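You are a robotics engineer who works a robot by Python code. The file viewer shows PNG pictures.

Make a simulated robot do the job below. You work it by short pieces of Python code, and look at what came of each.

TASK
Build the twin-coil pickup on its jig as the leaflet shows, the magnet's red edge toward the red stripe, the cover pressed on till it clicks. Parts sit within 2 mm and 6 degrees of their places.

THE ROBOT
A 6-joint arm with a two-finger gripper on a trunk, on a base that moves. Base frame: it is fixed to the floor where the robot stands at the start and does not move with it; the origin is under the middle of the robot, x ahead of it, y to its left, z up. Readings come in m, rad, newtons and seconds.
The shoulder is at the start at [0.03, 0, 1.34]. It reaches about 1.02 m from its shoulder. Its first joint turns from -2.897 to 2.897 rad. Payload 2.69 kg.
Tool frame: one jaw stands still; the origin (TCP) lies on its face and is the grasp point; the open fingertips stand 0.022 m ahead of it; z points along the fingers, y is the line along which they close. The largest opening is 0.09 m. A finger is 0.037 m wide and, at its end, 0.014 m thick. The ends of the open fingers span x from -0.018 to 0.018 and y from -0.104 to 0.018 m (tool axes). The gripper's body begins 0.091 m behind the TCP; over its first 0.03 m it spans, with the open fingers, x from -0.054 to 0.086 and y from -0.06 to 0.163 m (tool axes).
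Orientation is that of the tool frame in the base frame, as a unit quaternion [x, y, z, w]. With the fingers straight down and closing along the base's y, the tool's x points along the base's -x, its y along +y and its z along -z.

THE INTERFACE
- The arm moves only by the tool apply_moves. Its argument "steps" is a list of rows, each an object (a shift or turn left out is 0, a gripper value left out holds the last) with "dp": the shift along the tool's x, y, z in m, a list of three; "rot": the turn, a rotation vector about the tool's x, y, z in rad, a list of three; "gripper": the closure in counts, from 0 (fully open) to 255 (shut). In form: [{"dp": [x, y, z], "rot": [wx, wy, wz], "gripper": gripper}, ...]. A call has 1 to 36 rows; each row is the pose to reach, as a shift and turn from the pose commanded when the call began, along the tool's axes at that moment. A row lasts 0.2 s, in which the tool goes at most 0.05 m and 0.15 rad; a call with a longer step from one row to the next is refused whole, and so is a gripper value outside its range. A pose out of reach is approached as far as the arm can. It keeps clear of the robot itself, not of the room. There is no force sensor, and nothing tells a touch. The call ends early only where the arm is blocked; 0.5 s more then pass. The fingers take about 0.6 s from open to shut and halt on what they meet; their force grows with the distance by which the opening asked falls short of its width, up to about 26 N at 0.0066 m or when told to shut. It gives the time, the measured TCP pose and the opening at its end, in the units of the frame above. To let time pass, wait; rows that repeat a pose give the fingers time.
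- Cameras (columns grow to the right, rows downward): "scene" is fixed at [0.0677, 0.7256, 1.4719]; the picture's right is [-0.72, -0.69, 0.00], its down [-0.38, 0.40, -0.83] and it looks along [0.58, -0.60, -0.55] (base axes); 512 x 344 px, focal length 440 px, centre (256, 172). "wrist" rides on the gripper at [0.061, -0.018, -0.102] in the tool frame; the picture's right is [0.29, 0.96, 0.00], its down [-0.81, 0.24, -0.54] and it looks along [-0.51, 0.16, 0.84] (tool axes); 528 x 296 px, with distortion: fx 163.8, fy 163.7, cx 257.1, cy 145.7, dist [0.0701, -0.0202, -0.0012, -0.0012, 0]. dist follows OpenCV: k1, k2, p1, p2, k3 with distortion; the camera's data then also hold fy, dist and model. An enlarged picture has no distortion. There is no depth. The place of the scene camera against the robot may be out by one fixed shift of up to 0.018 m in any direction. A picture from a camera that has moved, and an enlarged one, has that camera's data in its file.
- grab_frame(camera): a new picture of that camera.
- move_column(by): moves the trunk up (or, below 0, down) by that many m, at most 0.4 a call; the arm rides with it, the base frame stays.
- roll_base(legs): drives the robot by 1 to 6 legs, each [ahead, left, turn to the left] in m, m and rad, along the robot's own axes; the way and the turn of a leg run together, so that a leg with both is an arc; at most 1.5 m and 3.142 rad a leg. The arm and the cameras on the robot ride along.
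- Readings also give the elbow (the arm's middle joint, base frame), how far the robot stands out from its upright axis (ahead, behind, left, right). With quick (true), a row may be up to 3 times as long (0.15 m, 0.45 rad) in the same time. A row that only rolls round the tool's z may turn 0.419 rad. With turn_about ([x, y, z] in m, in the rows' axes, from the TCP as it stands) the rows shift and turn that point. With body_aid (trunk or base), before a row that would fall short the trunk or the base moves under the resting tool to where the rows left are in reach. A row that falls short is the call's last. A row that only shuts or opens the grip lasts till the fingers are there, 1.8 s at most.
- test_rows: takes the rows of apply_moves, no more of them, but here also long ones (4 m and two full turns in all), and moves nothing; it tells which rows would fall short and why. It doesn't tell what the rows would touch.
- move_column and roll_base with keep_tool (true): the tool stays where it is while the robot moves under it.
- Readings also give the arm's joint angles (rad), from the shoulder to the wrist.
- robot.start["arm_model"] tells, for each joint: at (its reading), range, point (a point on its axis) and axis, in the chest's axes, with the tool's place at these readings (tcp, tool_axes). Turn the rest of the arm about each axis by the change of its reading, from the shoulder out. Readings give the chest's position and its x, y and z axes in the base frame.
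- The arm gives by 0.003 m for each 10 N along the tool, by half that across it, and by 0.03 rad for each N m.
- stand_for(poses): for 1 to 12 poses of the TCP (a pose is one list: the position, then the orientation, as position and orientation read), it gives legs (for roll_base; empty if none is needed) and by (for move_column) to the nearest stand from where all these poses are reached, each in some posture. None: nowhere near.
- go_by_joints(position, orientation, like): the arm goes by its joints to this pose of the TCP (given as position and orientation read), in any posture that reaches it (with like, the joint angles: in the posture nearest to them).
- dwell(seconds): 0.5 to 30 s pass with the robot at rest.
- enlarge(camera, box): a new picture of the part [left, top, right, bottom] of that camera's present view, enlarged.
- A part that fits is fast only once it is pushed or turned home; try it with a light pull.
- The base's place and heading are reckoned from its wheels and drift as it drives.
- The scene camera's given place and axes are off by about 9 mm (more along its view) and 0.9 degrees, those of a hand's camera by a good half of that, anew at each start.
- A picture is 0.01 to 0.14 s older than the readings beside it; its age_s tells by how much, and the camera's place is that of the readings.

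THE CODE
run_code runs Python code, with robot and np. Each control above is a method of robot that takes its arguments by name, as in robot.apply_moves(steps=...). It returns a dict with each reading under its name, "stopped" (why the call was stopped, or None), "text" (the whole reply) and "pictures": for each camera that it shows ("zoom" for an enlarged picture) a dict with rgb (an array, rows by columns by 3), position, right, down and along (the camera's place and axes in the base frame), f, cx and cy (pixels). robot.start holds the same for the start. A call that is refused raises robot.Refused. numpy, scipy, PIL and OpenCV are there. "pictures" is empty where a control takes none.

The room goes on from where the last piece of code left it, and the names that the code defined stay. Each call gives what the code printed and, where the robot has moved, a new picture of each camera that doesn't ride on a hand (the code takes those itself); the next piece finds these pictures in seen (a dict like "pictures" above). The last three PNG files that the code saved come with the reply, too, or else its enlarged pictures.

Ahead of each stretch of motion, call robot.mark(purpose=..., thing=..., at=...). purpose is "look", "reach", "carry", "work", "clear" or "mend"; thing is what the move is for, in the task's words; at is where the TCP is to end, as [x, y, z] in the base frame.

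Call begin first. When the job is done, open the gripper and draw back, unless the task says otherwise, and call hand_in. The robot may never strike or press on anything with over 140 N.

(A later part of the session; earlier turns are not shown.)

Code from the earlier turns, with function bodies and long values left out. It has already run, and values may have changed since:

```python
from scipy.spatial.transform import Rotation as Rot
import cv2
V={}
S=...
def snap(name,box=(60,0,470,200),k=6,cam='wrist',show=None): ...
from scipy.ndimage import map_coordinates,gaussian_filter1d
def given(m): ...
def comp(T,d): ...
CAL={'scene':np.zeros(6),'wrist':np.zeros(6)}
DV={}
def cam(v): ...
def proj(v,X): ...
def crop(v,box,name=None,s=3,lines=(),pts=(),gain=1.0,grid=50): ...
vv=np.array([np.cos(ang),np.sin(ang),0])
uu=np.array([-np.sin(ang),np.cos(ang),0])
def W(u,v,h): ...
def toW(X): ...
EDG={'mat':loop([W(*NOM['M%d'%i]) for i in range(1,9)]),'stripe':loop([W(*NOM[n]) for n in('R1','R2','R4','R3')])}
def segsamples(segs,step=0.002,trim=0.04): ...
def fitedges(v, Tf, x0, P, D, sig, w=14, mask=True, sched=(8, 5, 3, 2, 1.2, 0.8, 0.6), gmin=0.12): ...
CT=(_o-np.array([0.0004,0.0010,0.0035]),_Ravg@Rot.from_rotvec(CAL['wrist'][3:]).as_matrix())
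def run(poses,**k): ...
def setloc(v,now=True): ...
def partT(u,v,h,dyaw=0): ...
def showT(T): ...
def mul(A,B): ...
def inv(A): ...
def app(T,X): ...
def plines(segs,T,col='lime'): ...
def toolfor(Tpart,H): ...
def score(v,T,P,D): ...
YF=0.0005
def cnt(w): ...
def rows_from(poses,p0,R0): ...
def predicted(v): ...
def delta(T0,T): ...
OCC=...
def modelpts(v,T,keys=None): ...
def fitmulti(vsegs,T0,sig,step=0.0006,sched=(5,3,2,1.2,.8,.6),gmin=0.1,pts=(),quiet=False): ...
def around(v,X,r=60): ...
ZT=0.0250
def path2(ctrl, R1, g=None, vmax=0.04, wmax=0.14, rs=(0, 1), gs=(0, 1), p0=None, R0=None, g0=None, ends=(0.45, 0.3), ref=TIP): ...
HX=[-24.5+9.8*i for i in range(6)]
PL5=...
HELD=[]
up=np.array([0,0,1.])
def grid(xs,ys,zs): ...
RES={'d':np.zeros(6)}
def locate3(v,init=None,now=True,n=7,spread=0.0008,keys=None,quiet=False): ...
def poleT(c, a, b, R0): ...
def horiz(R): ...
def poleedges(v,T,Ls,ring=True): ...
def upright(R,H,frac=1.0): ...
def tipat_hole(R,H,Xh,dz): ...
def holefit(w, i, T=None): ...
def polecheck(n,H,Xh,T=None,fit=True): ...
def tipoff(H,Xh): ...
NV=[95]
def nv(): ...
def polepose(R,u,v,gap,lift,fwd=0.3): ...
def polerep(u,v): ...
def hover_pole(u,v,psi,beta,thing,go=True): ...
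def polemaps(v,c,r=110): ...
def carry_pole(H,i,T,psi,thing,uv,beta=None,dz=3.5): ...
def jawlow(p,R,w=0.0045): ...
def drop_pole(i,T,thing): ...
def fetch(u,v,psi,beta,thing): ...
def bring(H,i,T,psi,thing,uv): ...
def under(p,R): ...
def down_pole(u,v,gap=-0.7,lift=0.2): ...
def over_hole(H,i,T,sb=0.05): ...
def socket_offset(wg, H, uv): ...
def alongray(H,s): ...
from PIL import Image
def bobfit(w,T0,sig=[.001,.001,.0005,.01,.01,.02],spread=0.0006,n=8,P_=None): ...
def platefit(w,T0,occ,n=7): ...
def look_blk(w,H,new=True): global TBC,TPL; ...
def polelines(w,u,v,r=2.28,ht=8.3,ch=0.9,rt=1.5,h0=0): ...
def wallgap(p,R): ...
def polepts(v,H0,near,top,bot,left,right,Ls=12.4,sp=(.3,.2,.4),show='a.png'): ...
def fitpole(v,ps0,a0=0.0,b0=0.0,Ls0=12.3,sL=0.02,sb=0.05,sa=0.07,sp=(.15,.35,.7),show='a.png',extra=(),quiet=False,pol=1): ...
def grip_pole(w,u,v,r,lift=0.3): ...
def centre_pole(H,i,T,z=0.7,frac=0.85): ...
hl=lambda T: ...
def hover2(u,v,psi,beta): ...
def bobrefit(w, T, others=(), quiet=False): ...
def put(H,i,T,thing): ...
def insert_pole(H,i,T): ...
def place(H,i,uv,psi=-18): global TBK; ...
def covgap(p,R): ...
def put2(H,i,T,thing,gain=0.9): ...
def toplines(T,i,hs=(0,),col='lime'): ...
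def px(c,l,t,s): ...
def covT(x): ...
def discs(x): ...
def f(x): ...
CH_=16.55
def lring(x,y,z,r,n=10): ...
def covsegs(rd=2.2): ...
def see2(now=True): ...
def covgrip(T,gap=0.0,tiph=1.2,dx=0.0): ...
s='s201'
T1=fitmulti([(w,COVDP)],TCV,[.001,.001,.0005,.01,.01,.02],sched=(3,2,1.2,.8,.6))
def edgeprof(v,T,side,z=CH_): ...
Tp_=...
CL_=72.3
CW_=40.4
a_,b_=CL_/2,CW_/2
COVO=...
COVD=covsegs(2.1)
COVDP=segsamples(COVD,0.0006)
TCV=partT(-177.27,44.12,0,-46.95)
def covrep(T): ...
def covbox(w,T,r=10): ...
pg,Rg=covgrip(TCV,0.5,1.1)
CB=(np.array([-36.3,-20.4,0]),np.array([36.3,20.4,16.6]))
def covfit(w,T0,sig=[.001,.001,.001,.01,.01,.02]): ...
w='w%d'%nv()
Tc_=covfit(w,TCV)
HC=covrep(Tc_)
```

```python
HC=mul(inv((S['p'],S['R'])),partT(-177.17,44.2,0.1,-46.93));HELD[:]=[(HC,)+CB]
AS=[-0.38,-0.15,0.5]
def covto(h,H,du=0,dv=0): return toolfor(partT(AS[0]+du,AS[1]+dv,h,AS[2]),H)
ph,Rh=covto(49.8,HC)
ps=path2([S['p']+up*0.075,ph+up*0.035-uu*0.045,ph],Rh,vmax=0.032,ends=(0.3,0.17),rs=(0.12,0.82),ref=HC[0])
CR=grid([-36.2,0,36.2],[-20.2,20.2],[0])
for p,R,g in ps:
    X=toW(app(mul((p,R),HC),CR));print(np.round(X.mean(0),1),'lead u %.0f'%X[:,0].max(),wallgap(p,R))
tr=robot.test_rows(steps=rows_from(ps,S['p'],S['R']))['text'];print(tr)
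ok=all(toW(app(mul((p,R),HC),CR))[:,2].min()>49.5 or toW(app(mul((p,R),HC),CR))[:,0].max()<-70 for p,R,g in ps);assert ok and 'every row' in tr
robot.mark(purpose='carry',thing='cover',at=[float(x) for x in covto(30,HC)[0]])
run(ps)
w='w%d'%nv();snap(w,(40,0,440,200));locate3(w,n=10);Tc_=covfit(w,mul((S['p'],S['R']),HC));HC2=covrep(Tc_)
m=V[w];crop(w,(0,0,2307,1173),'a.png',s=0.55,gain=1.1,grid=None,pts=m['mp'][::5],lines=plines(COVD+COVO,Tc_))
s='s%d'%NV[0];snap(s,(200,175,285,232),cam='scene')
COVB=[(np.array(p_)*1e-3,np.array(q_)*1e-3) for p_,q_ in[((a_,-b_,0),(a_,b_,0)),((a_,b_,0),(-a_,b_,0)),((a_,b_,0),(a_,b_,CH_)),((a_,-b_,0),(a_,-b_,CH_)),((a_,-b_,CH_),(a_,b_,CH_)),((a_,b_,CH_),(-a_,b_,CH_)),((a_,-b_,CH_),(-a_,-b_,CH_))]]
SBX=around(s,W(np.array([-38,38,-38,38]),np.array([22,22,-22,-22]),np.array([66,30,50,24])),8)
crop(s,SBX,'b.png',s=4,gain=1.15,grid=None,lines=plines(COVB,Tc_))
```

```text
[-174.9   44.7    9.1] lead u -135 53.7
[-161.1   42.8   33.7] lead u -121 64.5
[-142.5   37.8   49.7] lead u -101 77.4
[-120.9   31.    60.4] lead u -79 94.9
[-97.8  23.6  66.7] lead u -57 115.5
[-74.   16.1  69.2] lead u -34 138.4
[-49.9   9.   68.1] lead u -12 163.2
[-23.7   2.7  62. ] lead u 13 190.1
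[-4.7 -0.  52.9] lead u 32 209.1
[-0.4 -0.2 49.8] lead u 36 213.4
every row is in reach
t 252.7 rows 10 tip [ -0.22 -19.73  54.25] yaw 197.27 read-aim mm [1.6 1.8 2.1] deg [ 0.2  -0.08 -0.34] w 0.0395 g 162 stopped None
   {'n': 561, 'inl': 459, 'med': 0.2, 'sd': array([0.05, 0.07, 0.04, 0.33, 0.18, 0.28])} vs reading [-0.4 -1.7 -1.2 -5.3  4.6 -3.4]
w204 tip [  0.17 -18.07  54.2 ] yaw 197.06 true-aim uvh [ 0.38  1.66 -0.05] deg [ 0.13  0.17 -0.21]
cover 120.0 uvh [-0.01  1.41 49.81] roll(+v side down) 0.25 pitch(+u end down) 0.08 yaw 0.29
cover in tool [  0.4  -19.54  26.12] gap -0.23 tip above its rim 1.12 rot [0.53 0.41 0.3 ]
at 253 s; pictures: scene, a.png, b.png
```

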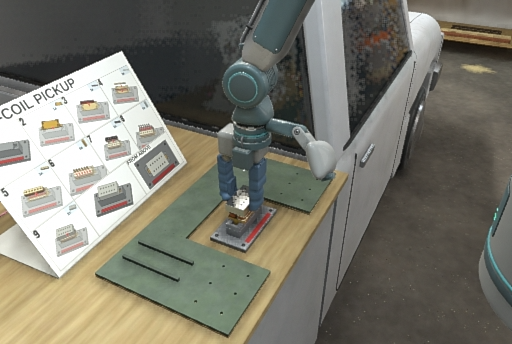

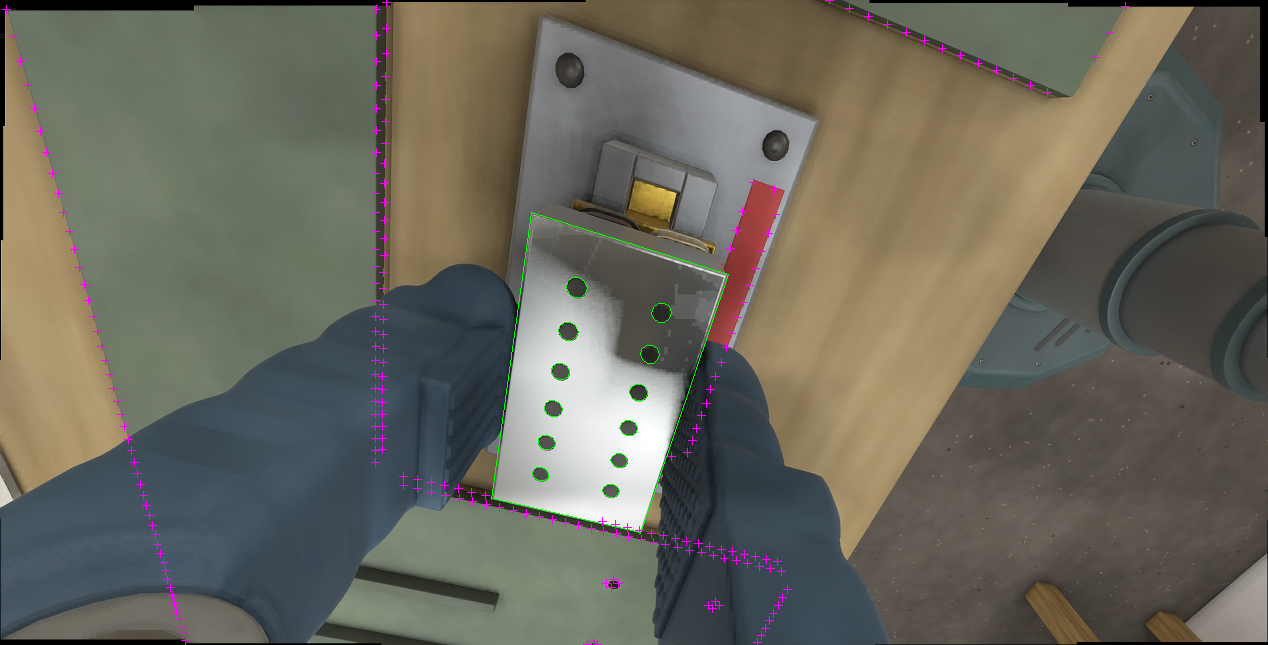

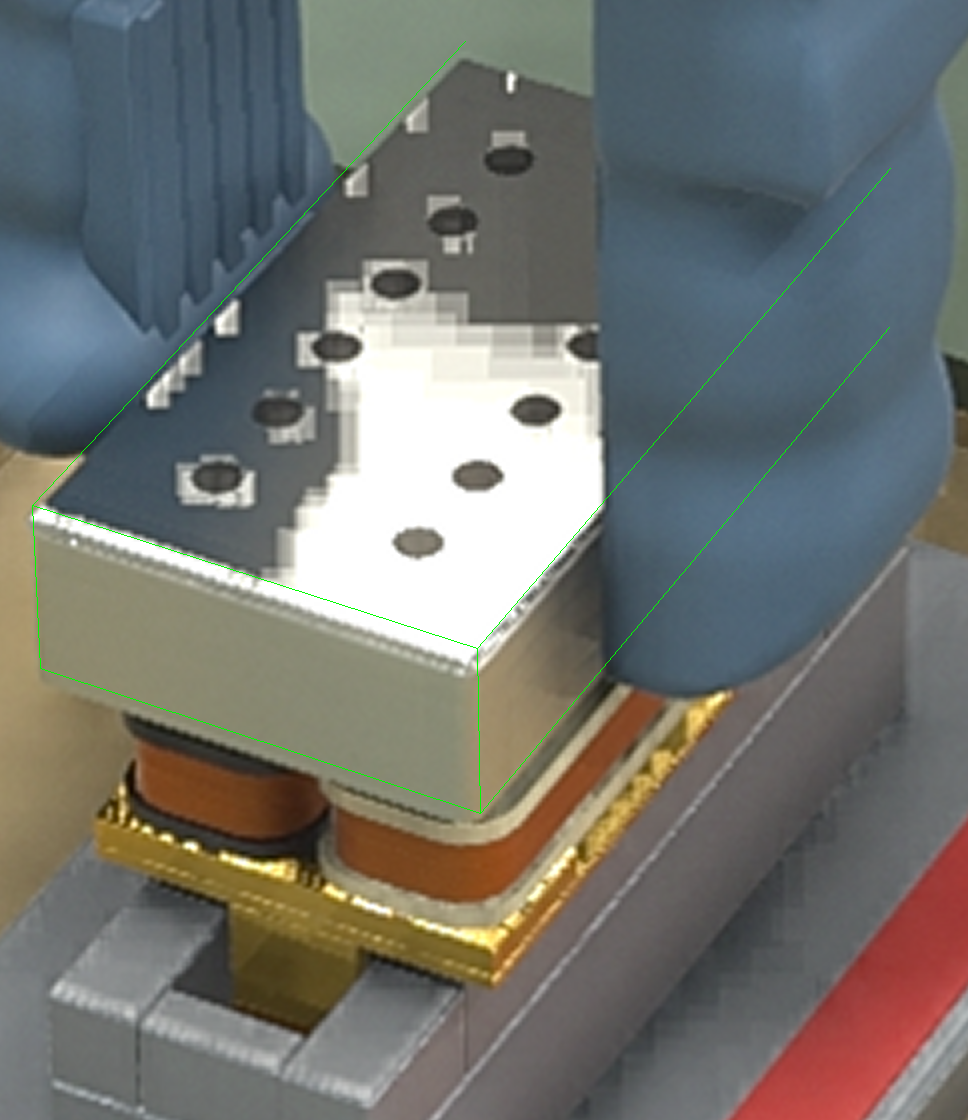

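```python
DS=segsamples(sum([lring(a,sg*9.17,CH_,2.1) for a,sg in [(x,-1) for x in HX]+[(x,1) for x in HX[3:]]],[])+[COVB[0],COVB[2],COVB[3],COVB[6]],0.0006)
T0=(Tc_[0]-up*0.001,Tc_[1]);Ts=fitmulti([(s,DS)],T0,[.002,.002,.002,.004,.004,.005],sched=(3,2,1.2,.8,.6))
crop(s,SBX,'b.png',s=4,gain=1.15,grid=None,lines=plines(COVB+COVD,Ts))
res=RES['d'].copy();Tt=mul(Ts,inv(HC2));locate3(w,init=mul(Tt,CT),now=False,n=12,spread=0.001);print(showT(mul((V[w]['p'],V[w]['R']),HC2)))
m=V[w];crop(w,(600,0,2307,1173),'a.png',s=0.75,gain=1.1,grid=None,pts=m['mp'][::4])
```

```text
part uvh [-0.21  2.08 48.04] roll(+v side down) 0.39 pitch(+u end down) 0.13 yaw -0.05 [('s204', 303, 269, 0.3)]
   {'n': 598, 'inl': 519, 'med': 0.1, 'sd': array([0.05, 0.06, 0.03, 0.29, 0.17, 0.25])} vs reading [-0.4 -0.5 -0.1 -0.9  2.1 -1.2]
w204 tip [  1.25 -18.04  53.65] yaw 196.88 true-aim uvh [ 1.47  1.7  -0.6 ] deg [ 0.   -0.05 -0.39]
uvh [ 0.99  1.46 49.3 ] roll(+v side down) 0.13 pitch(+u end down) 0.31 yaw 0.11
at 253 s; pictures: b.png, a.png
```

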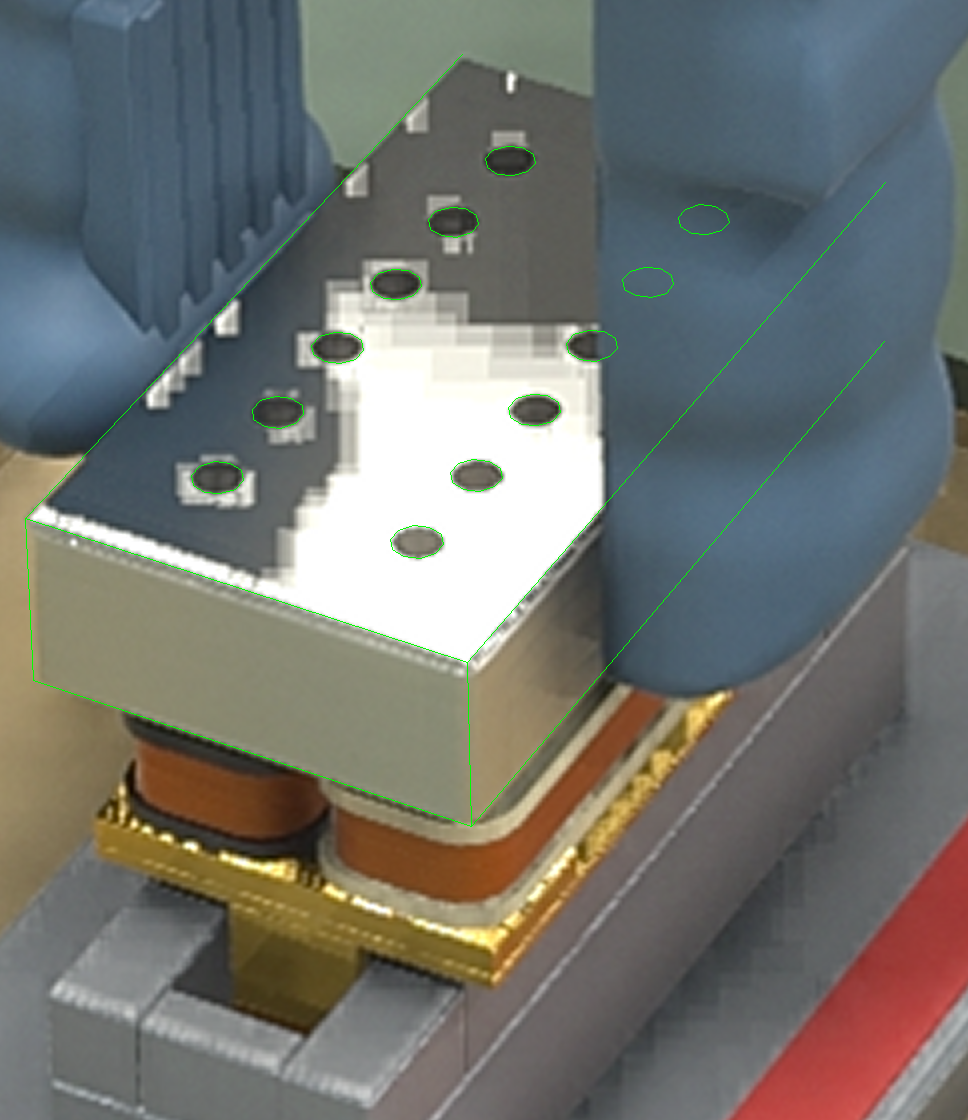

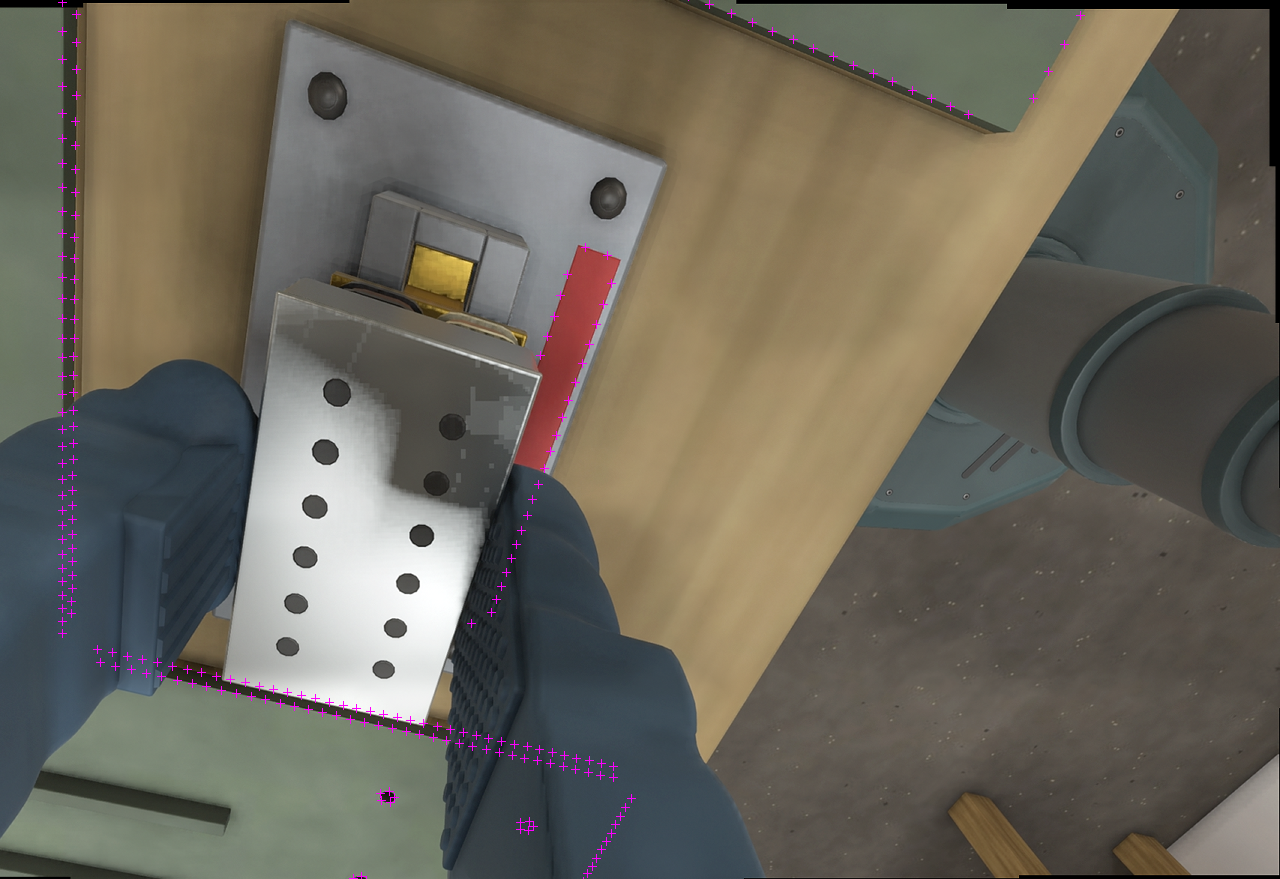

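```python
setloc(w,True);RES['d']=np.array([-0.2,-0.6,-0.1,-0.5,1.0,-0.8])*1e-3
Tpl=partT(-0.3,0.0,31.2,0.55);Tcc=partT(-0.49,-9.38,34.5,0.44);Tkk=partT(-0.37,8.72,34.5,0.47)
endl=[(np.array(a)*1e-3,np.array(b)*1e-3) for a,b in[((-34.5,-18.5,3),(-34.5,18.5,3)),((-34.5,-18.5,3),(-28,-18.5,3)),((-34.5,18.5,3),(-28,18.5,3)),((-34.5,-18.5,-1.2),(-34.5,18.5,-1.2)),((-34.5,-18.5,-1.2),(-34.5,-18.5,3)),((-34.5,18.5,-1.2),(-34.5,18.5,3))]]
Tc_=mul((S['p'],S['R']),HC2)
rim=[(np.array(p_)*1e-3,np.array(q_)*1e-3) for p_,q_ in[((-a_,-b_,0),(-a_,b_,0)),((-a_,b_,0),(-a_,b_,CH_)),((-a_,-b_,0),(-a_,-b_,CH_))]]
bx=around(w,app(Tpl,np.array([[-44,-23,0],[-44,23,0],[-34,-23,30],[-34,23,30]])*1e-3),6)
a=crop(w,bx,None,s=3.5,gain=1.3,grid=None,lines=plines(endl,Tpl)+plines(rim,Tc_,'red'));b=crop(w,bx,None,s=3.5,gain=1.3,grid=None);Image.fromarray(np.vstack([np.array(a),np.array(b)])).save('a.png')
```

```text
w204 tip [  1.25 -18.04  53.65] yaw 196.88 true-aim uvh [ 1.47  1.7  -0.6 ] deg [ 0.   -0.05 -0.39]
at 253 s; pictures: a.png
```

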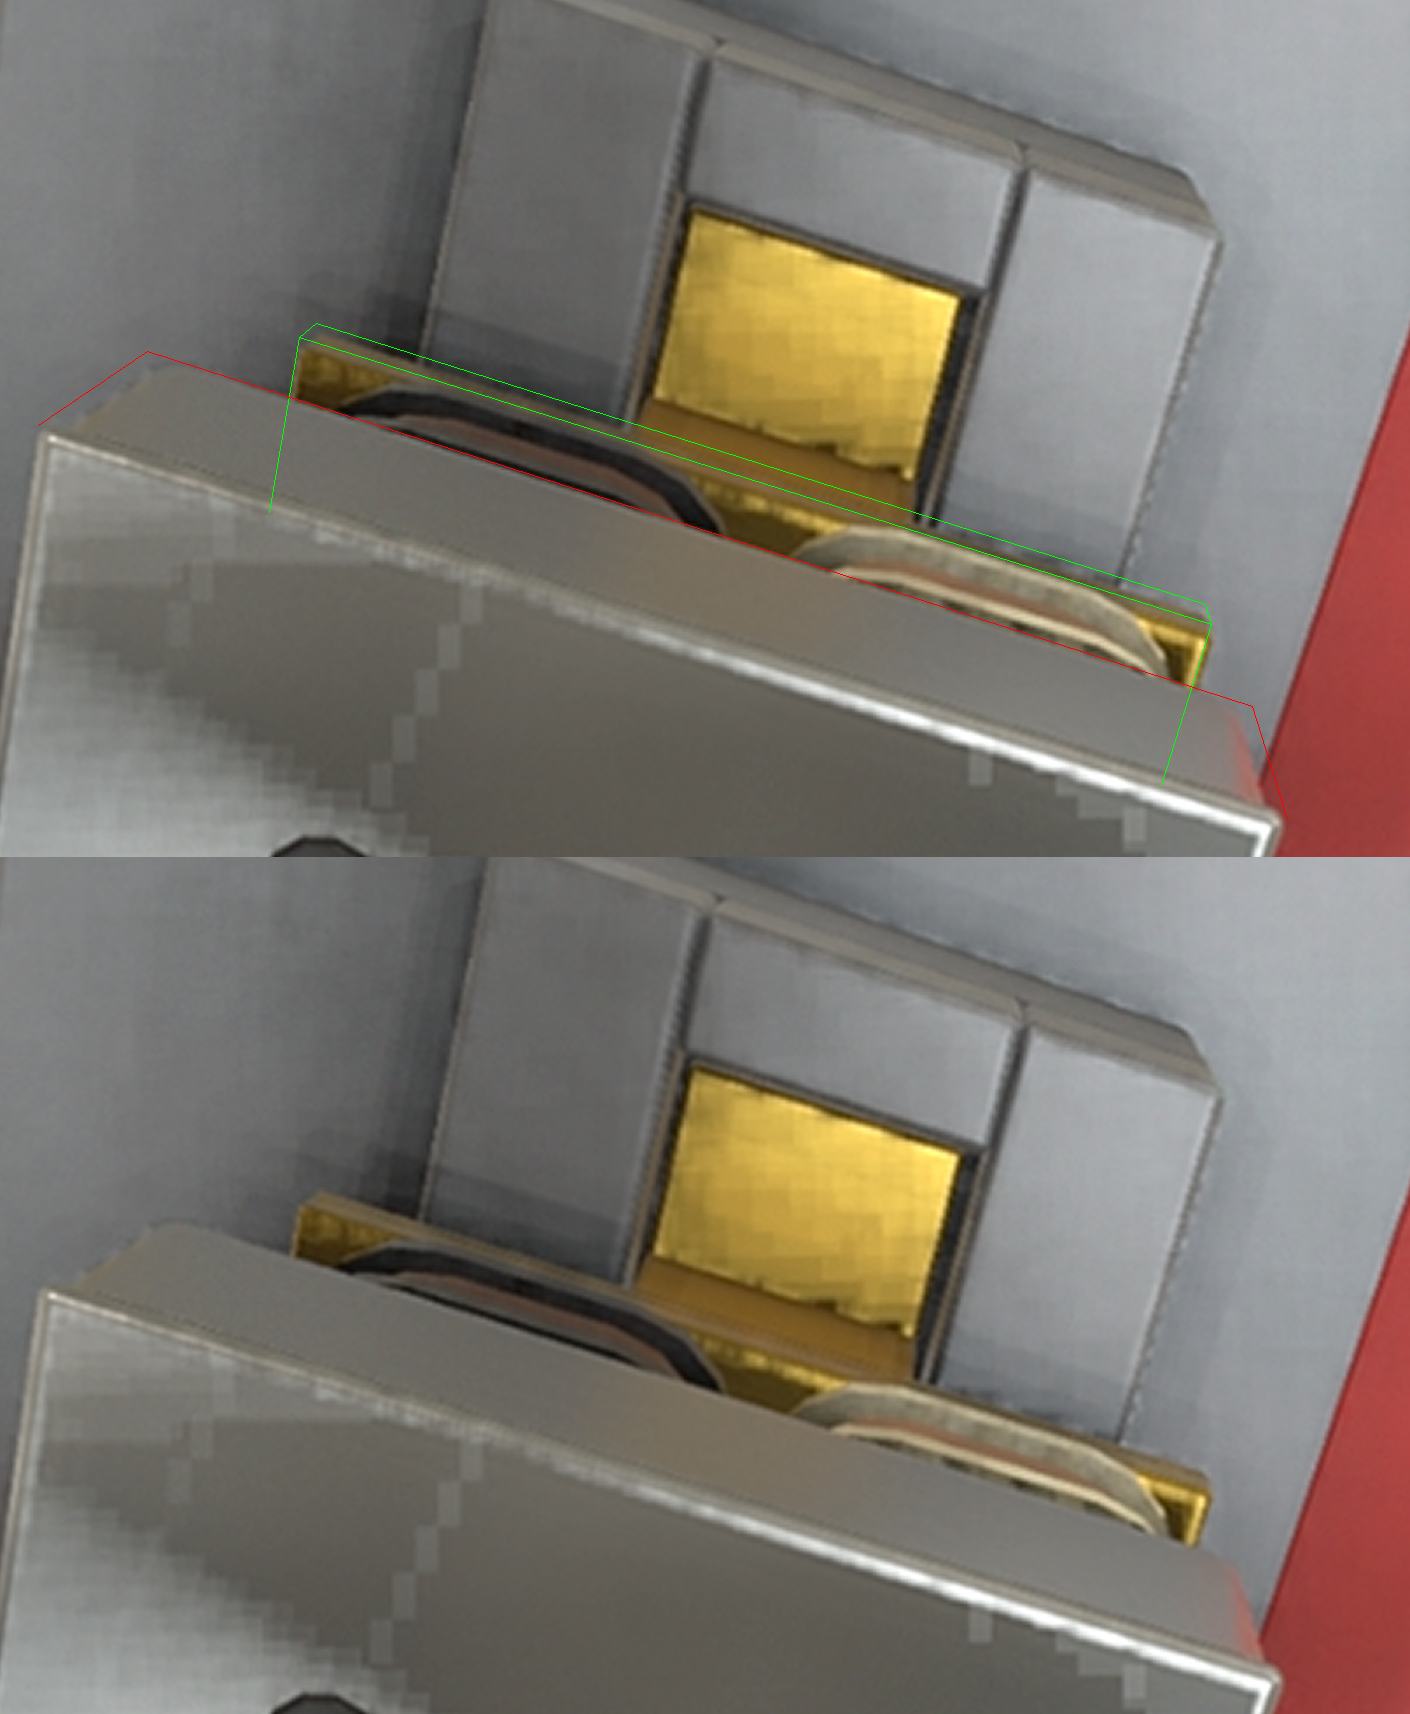

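```python
AS[:]=[-0.15,-0.15,0.5];HC=HC2
SRAY=W(0,0,55)-cam(s)[0];SRAY/=np.linalg.norm(SRAY)
def covlook(now=True,refit=False):
    global HC
    n=nv();w='w%d'%n;s='s%d'%n;snap(w,(40,0,440,200));snap(s,(200,175,285,232),cam='scene')
    Th=mul(mul(predicted(w),inv(CT)),HC);Ta=mul((S['p'],S['R']),HC);best=None
    for T0 in[Ta,(Ta[0]+up*0.001,Ta[1]),(Ta[0]+up*0.003,Ta[1]),(Ta[0]-up*0.001,Ta[1]),(Th[0],Ta[1]),(Th[0]-up*0.002,Ta[1])]:
        T=fitmulti([(s,DS)],T0,[.001,.001,.001,.003,.003,.005],sched=(4,3,2,1.2,.8,.6),quiet=True);sc_=score(s,mul(inv(T),cam(s)),*DS)
        if best is None or sc_>best[0]: best=(sc_,T)
    Ts=best[1];res=RES['d'].copy();locate3(w,now=False,n=10,spread=0.001,quiet=True);P,D=modelpts(w,cam(w));c=[(score(w,cam(w),P,D),DV[w].copy())]
    T0=comp(given(V[w]),CAL['wrist']);k=(Ta[0]-Ts[0])@SRAY
    for dk in(-0.001,0,0.001):
        Ti=mul(mul((Ts[0]+SRAY*(k+dk),Ta[1]),inv(HC)),CT)
        x,info=fitedges(w,lambda d:comp(T0,d),delta(T0,Ti),P,D,np.r_[[0.002]*3,[0.003]*3],sched=(4,3,2,1.2,0.8,0.6),gmin=0.08);c.append((score(w,comp(T0,x),P,D),x))
    DV[w]=max(c,key=lambda a:a[0])[1];RES['d']=res;setloc(w,now);Tt=(V[w]['p'],V[w]['R'])
    Tc=covfit(w,mul(Tt,HC));Hn=mul(inv(Tt),Tc);print('in-hand change',np.round((Hn[0]-HC[0])*1e3,2),np.round(np.degrees(Rot.from_matrix(Hn[1]@HC[1].T).as_rotvec()),2))
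    if refit: HC=Hn
    else: Tc=mul(Tt,HC)
    e=(app(Ts,[0,0,0.0165])-app(Tc,[0,0,0.0165]));e-=SRAY*(e@SRAY);print('scene - wrist across its ray',np.round(np.array([uu,vv,up])@e*1e3,2))
    Ta=partT(AS[0],AS[1],0,AS[2]);print('rim corners off',np.round((app(mul(inv(Ta),Tc),grid([-36,36],[-20,20],[0]))-grid([-36,36],[-20,20],[0]))*1e3*[1,-1,1],2).tolist())
    crop(s,SBX,'b.png',s=3.6,gain=1.15,grid=None,lines=plines(COVB,Tc))
    bx=around(w,app(Tpl,np.array([[-44,-23,0],[-44,23,0],[-34,-23,30],[-34,23,30]])*1e-3),6);crop(w,bx,'a.png',s=2.5,gain=1.3,grid=None,lines=plines(endl,Tpl)+plines(rim,Tc,'red'))
    return Tc
Tpl=partT(0,0,31.2,0.5)
p1,R1=covto(46.6,HC);run([(p1,R1,None)]);Tc_=covlook()
```

```text
t 253.1 rows 1 tip [ -0.05 -19.66  50.9 ] yaw 197.27 read-aim mm [ 0.1 -0.6  2.2] deg [ 0.16 -0.48  0.13] w 0.0395 g 162 stopped None
w205 tip [  0.42 -19.09  51.39] yaw 197.39 true-aim uvh [0.47 0.56 0.49] deg [-0.34 -0.03  0.12]
w205 tip [  0.42 -19.09  51.39] yaw 197.38 true-aim uvh [0.47 0.57 0.48] deg [-0.34 -0.03  0.11]
cover 120.0 uvh [ 0.34  0.45 47.22] roll(+v side down) -0.36 pitch(+u end down) 0.08 yaw 0.61
in-hand change [ 0.02  0.   -0.02] [ 0.02  0.04 -0.  ]
scene - wrist across its ray [-0.02 -0.11 -0.05]
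rim corners off [[0.54, 0.67, 47.34], [0.46, 0.67, 47.1], [0.54, 0.53, 47.29], [0.46, 0.53, 47.06]]
at 253 s; pictures: scene, b.png, a.png
```

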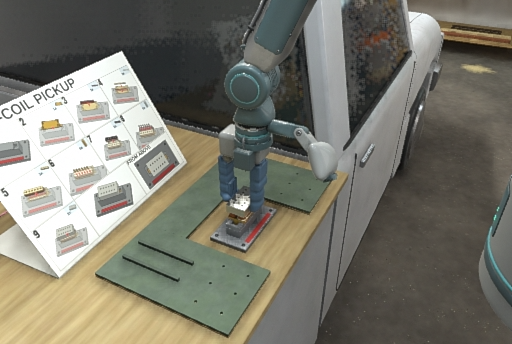

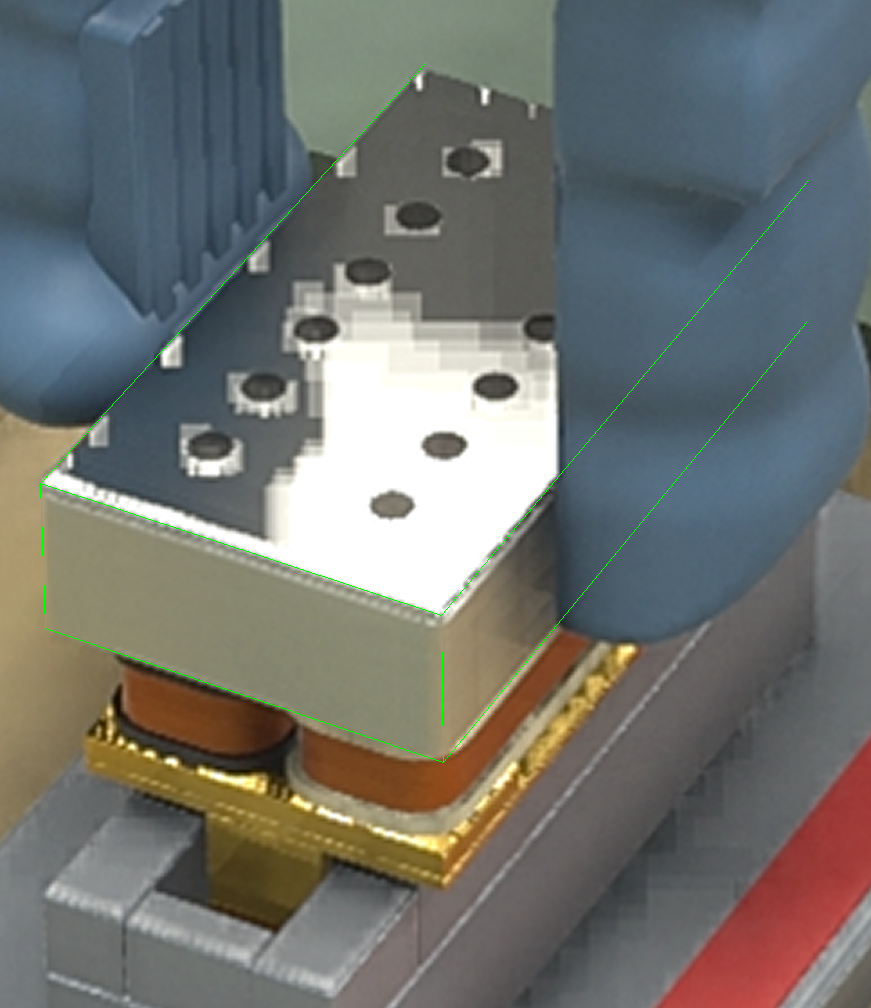

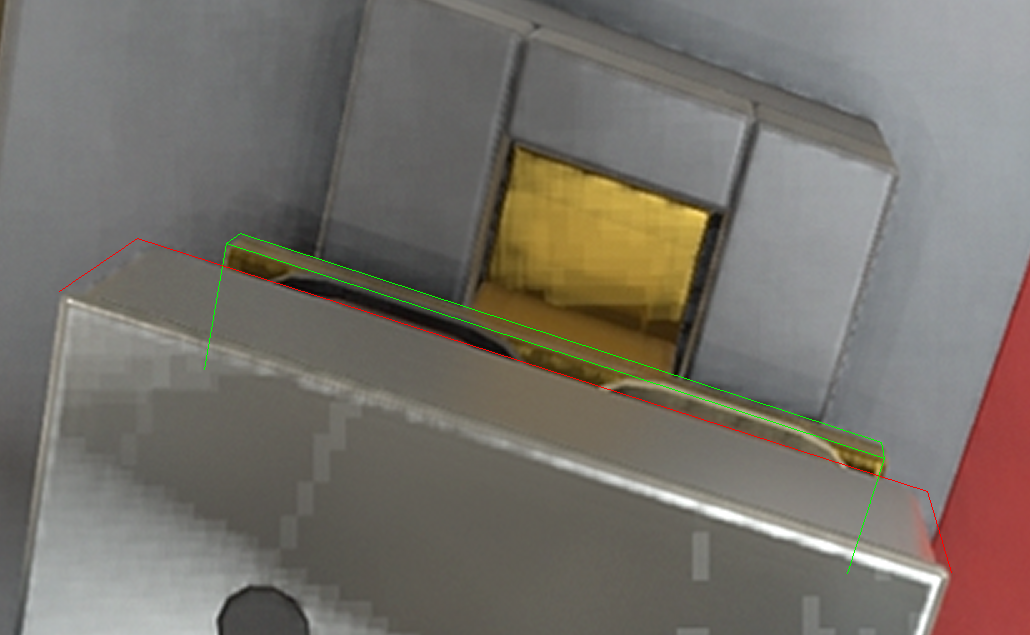

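```python
def covstep(h,gain=1.0):
    Tc=mul((S['p'],S['R']),HC);c=toW(Tc[0]);return S['p']+(gain*((AS[0]-c[0])*uu+(AS[1]-c[1])*vv)+(h-c[2])*up)*1e-3
run([(covstep(44.0,0.95),S['R'],None)]);Tc_=covlook(now=False)
```

```text
t 253.7 rows 1 tip [ -0.06 -19.65  48.19] yaw 197.38 read-aim mm [ 0.3 -0.6  1.9] deg [0.07 0.01 0.02] w 0.0395 g 162 stopped None
w206 tip [ -0.43 -20.87  47.55] yaw 197.35 true-aim uvh [-0.37 -1.22 -0.63] deg [ 0.03 -0.01 -0.04]
w206 tip [ -0.43 -20.87  47.55] yaw 197.35 true-aim uvh [-0.37 -1.22 -0.64] deg [ 0.03 -0.01 -0.04]
cover 120.0 uvh [-0.55 -1.35 43.38] roll(+v side down) -0.28 pitch(+u end down) 0.14 yaw 0.58
in-hand change [ 0.04  0.01 -0.02] [-0.02  0.09 -0.  ]
scene - wrist across its ray [ 0.04 -0.01 -0.05]
rim corners off [[-0.32, -1.15, 43.49], [-0.37, -1.15, 43.28], [-0.32, -1.24, 43.43], [-0.37, -1.24, 43.21]]
at 254 s; pictures: scene, b.png, a.png
```

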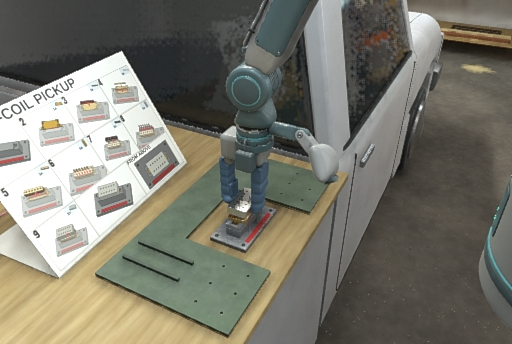

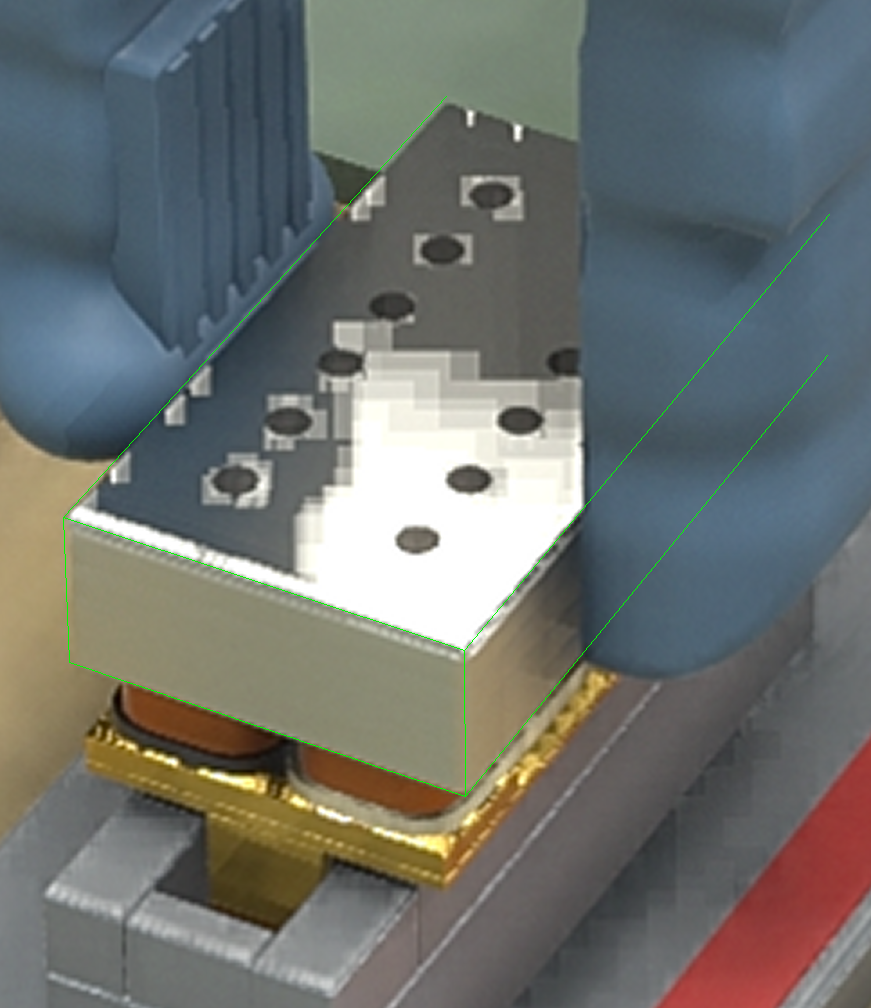

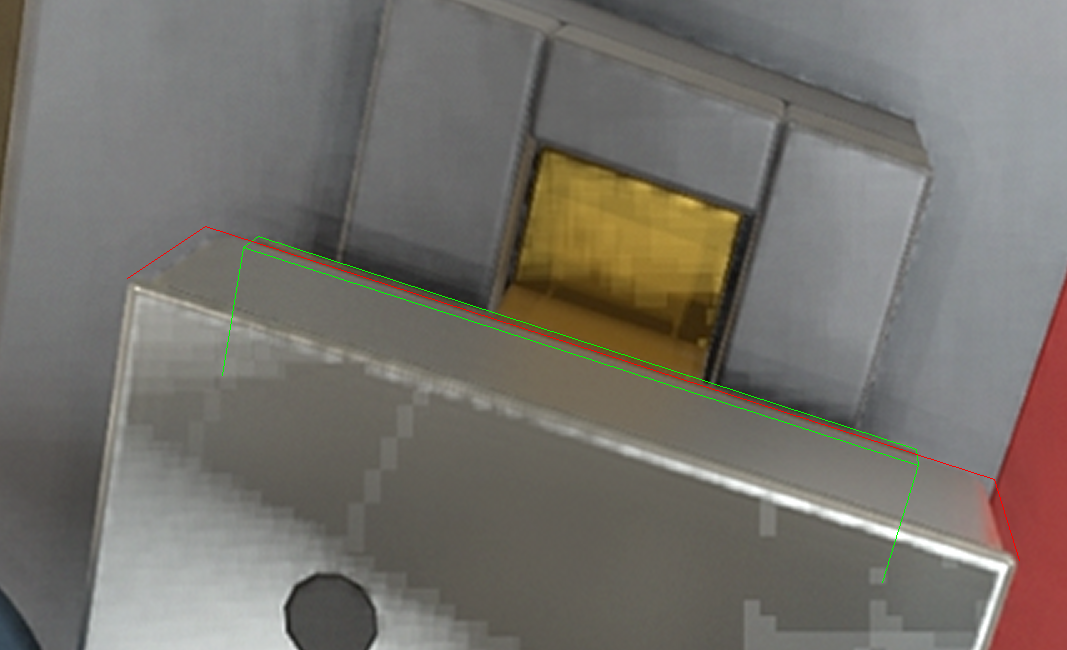

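```python
AS[:]=[-0.08,-0.05,0.5]
run([(S['p']+vv*0.0007+uu*0.00025-up*0.0070,S['R'],None)]);Tc_=covlook()
```

```text
t 254.3 rows 1 tip [  0.19 -18.95  41.19] yaw 197.38 read-aim mm [-1.  -0.5  1.7] deg [0.07 0.01 0.02] w 0.0395 g 162 stopped None
w207 tip [ -0.3  -20.39  40.23] yaw 197.34 true-aim uvh [-0.49 -1.44 -0.96] deg [ 0.08 -0.03 -0.04]
w207 tip [ -0.29 -20.39  40.23] yaw 197.34 true-aim uvh [-0.48 -1.44 -0.96] deg [ 0.08 -0.03 -0.04]
cover 120.0 uvh [-0.44 -0.89 36.05] roll(+v side down) -0.21 pitch(+u end down) 0.22 yaw 0.57
in-hand change [ 0.06  0.02 -0.04] [-0.05  0.16 -0.  ]
scene - wrist across its ray [-0.01 -0.29 -0.18]
rim corners off [[-0.27, -0.78, 36.15], [-0.31, -0.78, 35.97], [-0.27, -0.86, 36.06], [-0.31, -0.86, 35.88]]
at 254 s; pictures: scene, b.png, a.png
```

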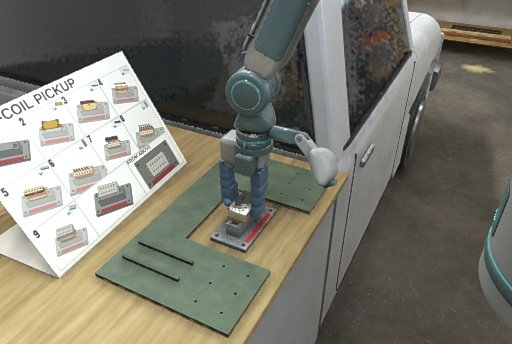

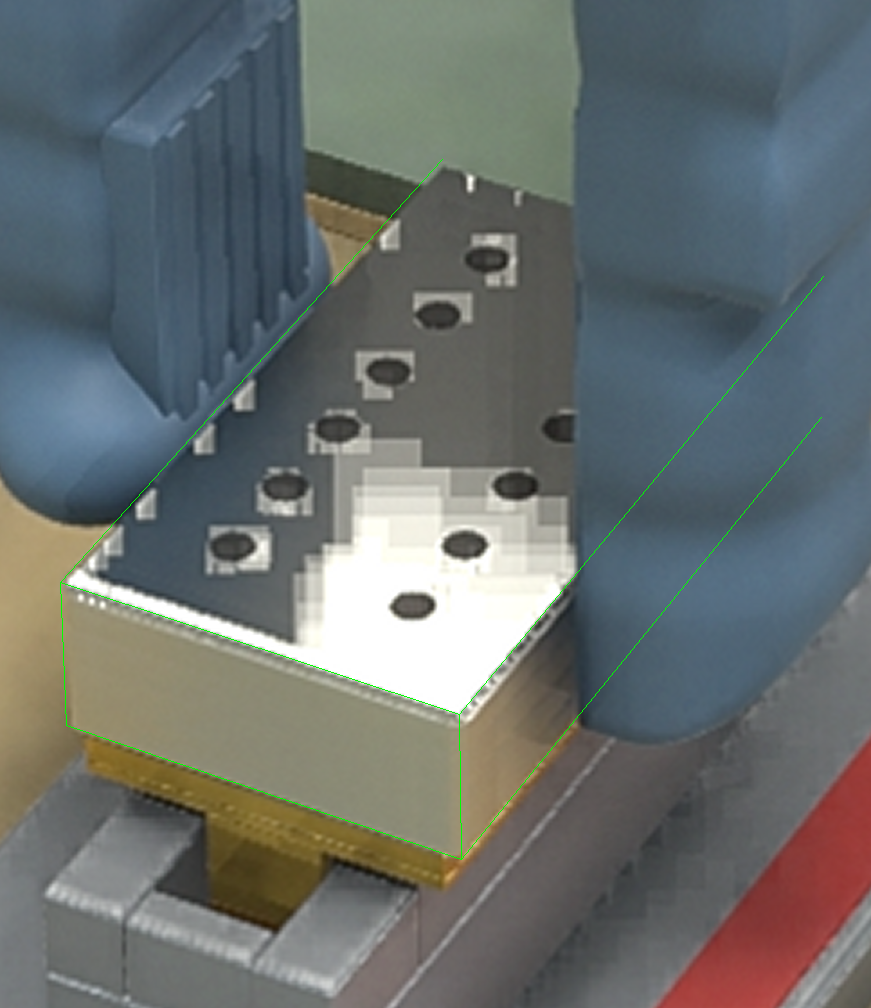

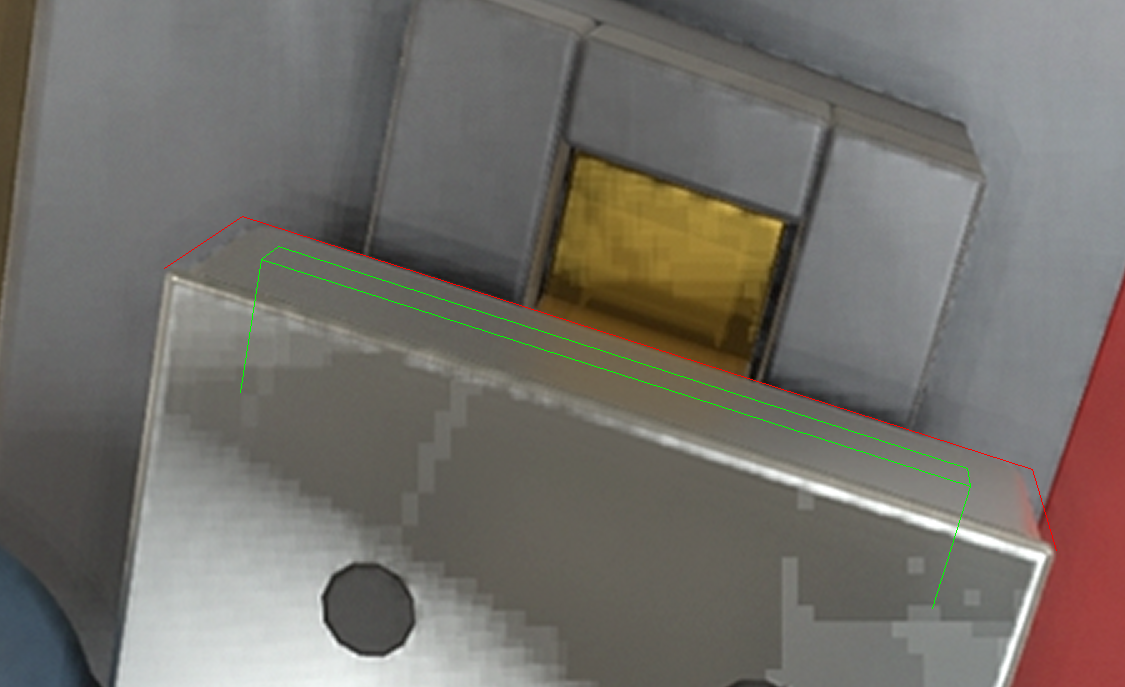

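```python
run([(covstep(33.2,0.95),S['R'],None)]);Tc_=covlook(now=False)
```

```text
t 254.7 rows 1 tip [ -0.01 -19.62  37.42] yaw 197.34 read-aim mm [1.2 0.5 1.2] deg [ 0.12 -0.06  0.07] w 0.0395 g 162 stopped None
w208 tip [ -0.24 -20.54  38.33] yaw 197.34 true-aim uvh [-0.23 -0.92  0.92] deg [0.   0.03 0.  ]
w208 tip [ -0.24 -20.54  38.33] yaw 197.34 true-aim uvh [-0.23 -0.92  0.92] deg [0.   0.03 0.  ]
cover 120.0 uvh [-0.39 -1.03 34.15] roll(+v side down) -0.20 pitch(+u end down) 0.21 yaw 0.58
in-hand change [ 0.07  0.01 -0.03] [-0.06  0.16 -0.01]
scene - wrist across its ray [ 0.22 -0.26 -0.43]
rim corners off [[-0.21, -0.92, 34.23], [-0.26, -0.92, 34.05], [-0.21, -1.01, 34.18], [-0.26, -1.01, 34.0]]
at 255 s; pictures: scene, b.png, a.png
```

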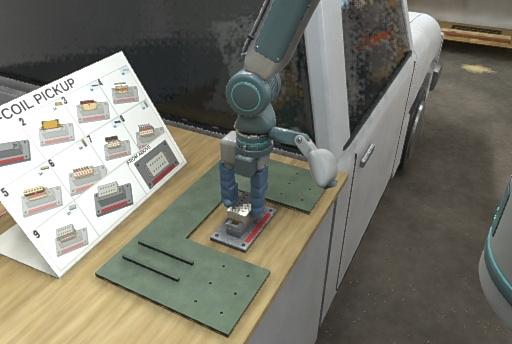

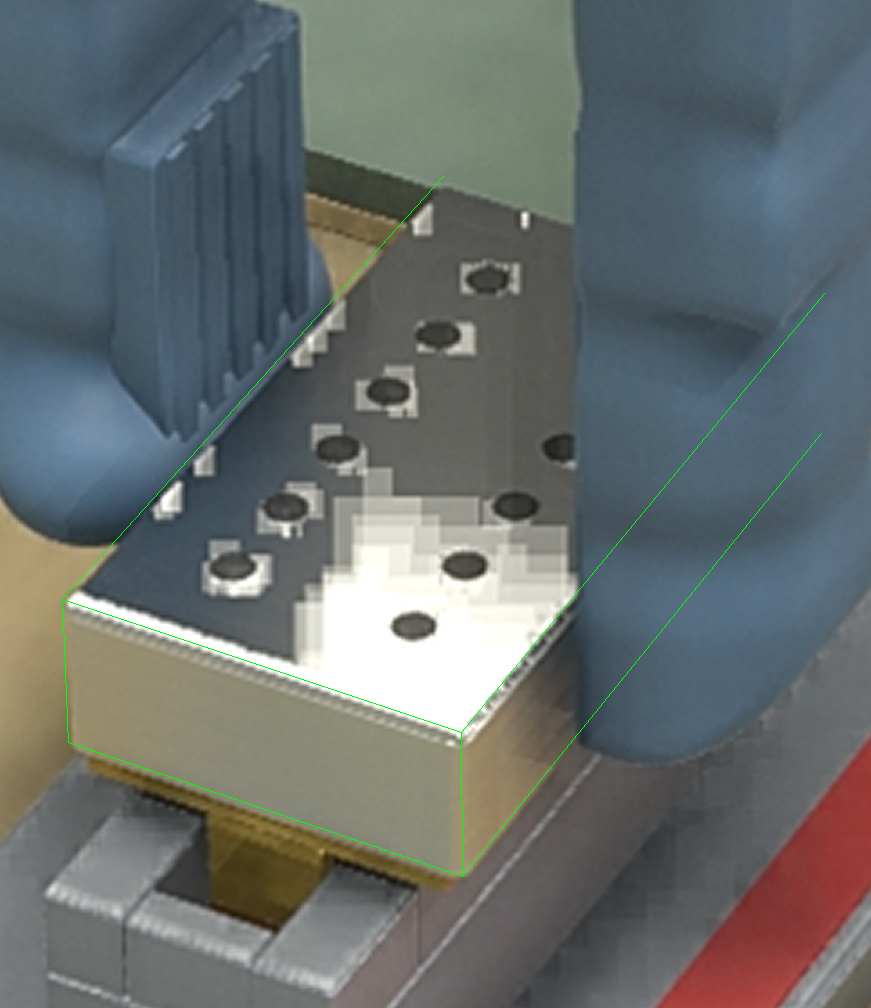

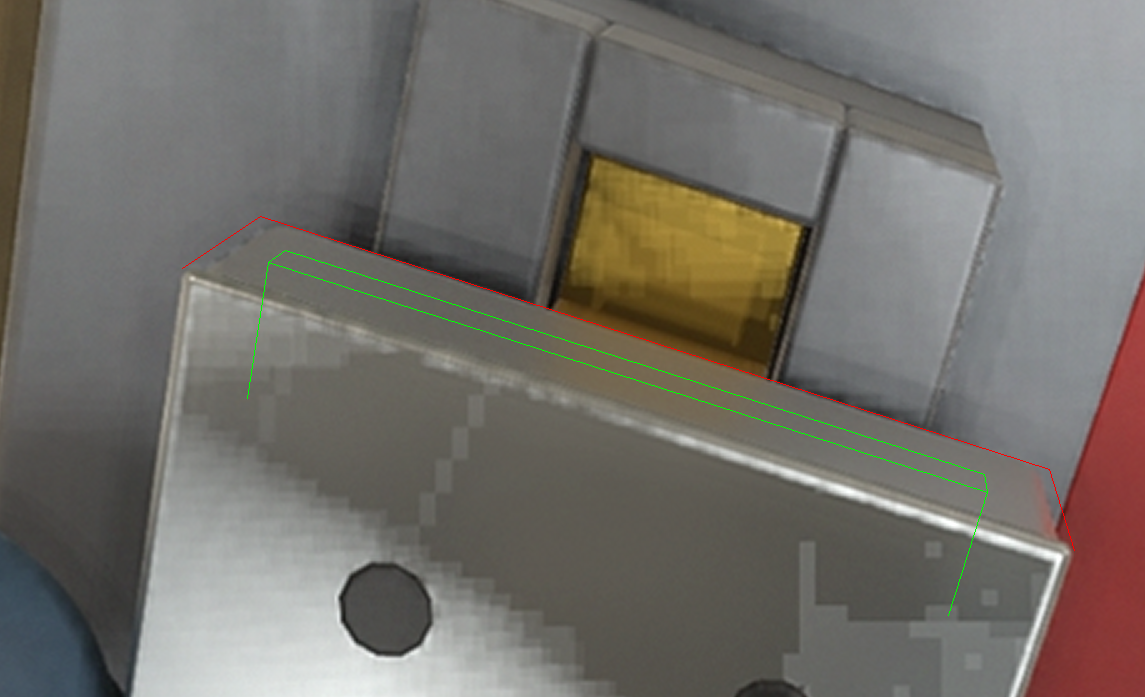

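```python
run([(S['p']-up*0.0022,S['R'],None)]);Tc_=covlook(now=False)
```

```text
t 255.2 rows 1 tip [ -0.01 -19.62  35.22] yaw 197.34 read-aim mm [-0.  -0.9  2.6] deg [ 0.12 -0.06  0.07] w 0.0395 g 162 stopped None
w209 tip [ -0.05 -20.05  36.64] yaw 197.33 true-aim uvh [-0.03 -0.43  1.42] deg [-0.06  0.01 -0.01]
w209 tip [ -0.05 -20.05  36.64] yaw 197.33 true-aim uvh [-0.03 -0.43  1.42] deg [-0.06  0.01 -0.01]
cover 120.0 uvh [-0.2  -0.53 32.48] roll(+v side down) -0.26 pitch(+u end down) 0.22 yaw 0.57
in-hand change [ 0.07  0.02 -0.04] [-0.05  0.17 -0.01]
scene - wrist across its ray [ 0.03 -0.12 -0.12]
rim corners off [[-0.03, -0.44, 32.59], [-0.07, -0.44, 32.37], [-0.03, -0.5, 32.52], [-0.07, -0.5, 32.3]]
at 255 s; pictures: scene, b.png, a.png
```

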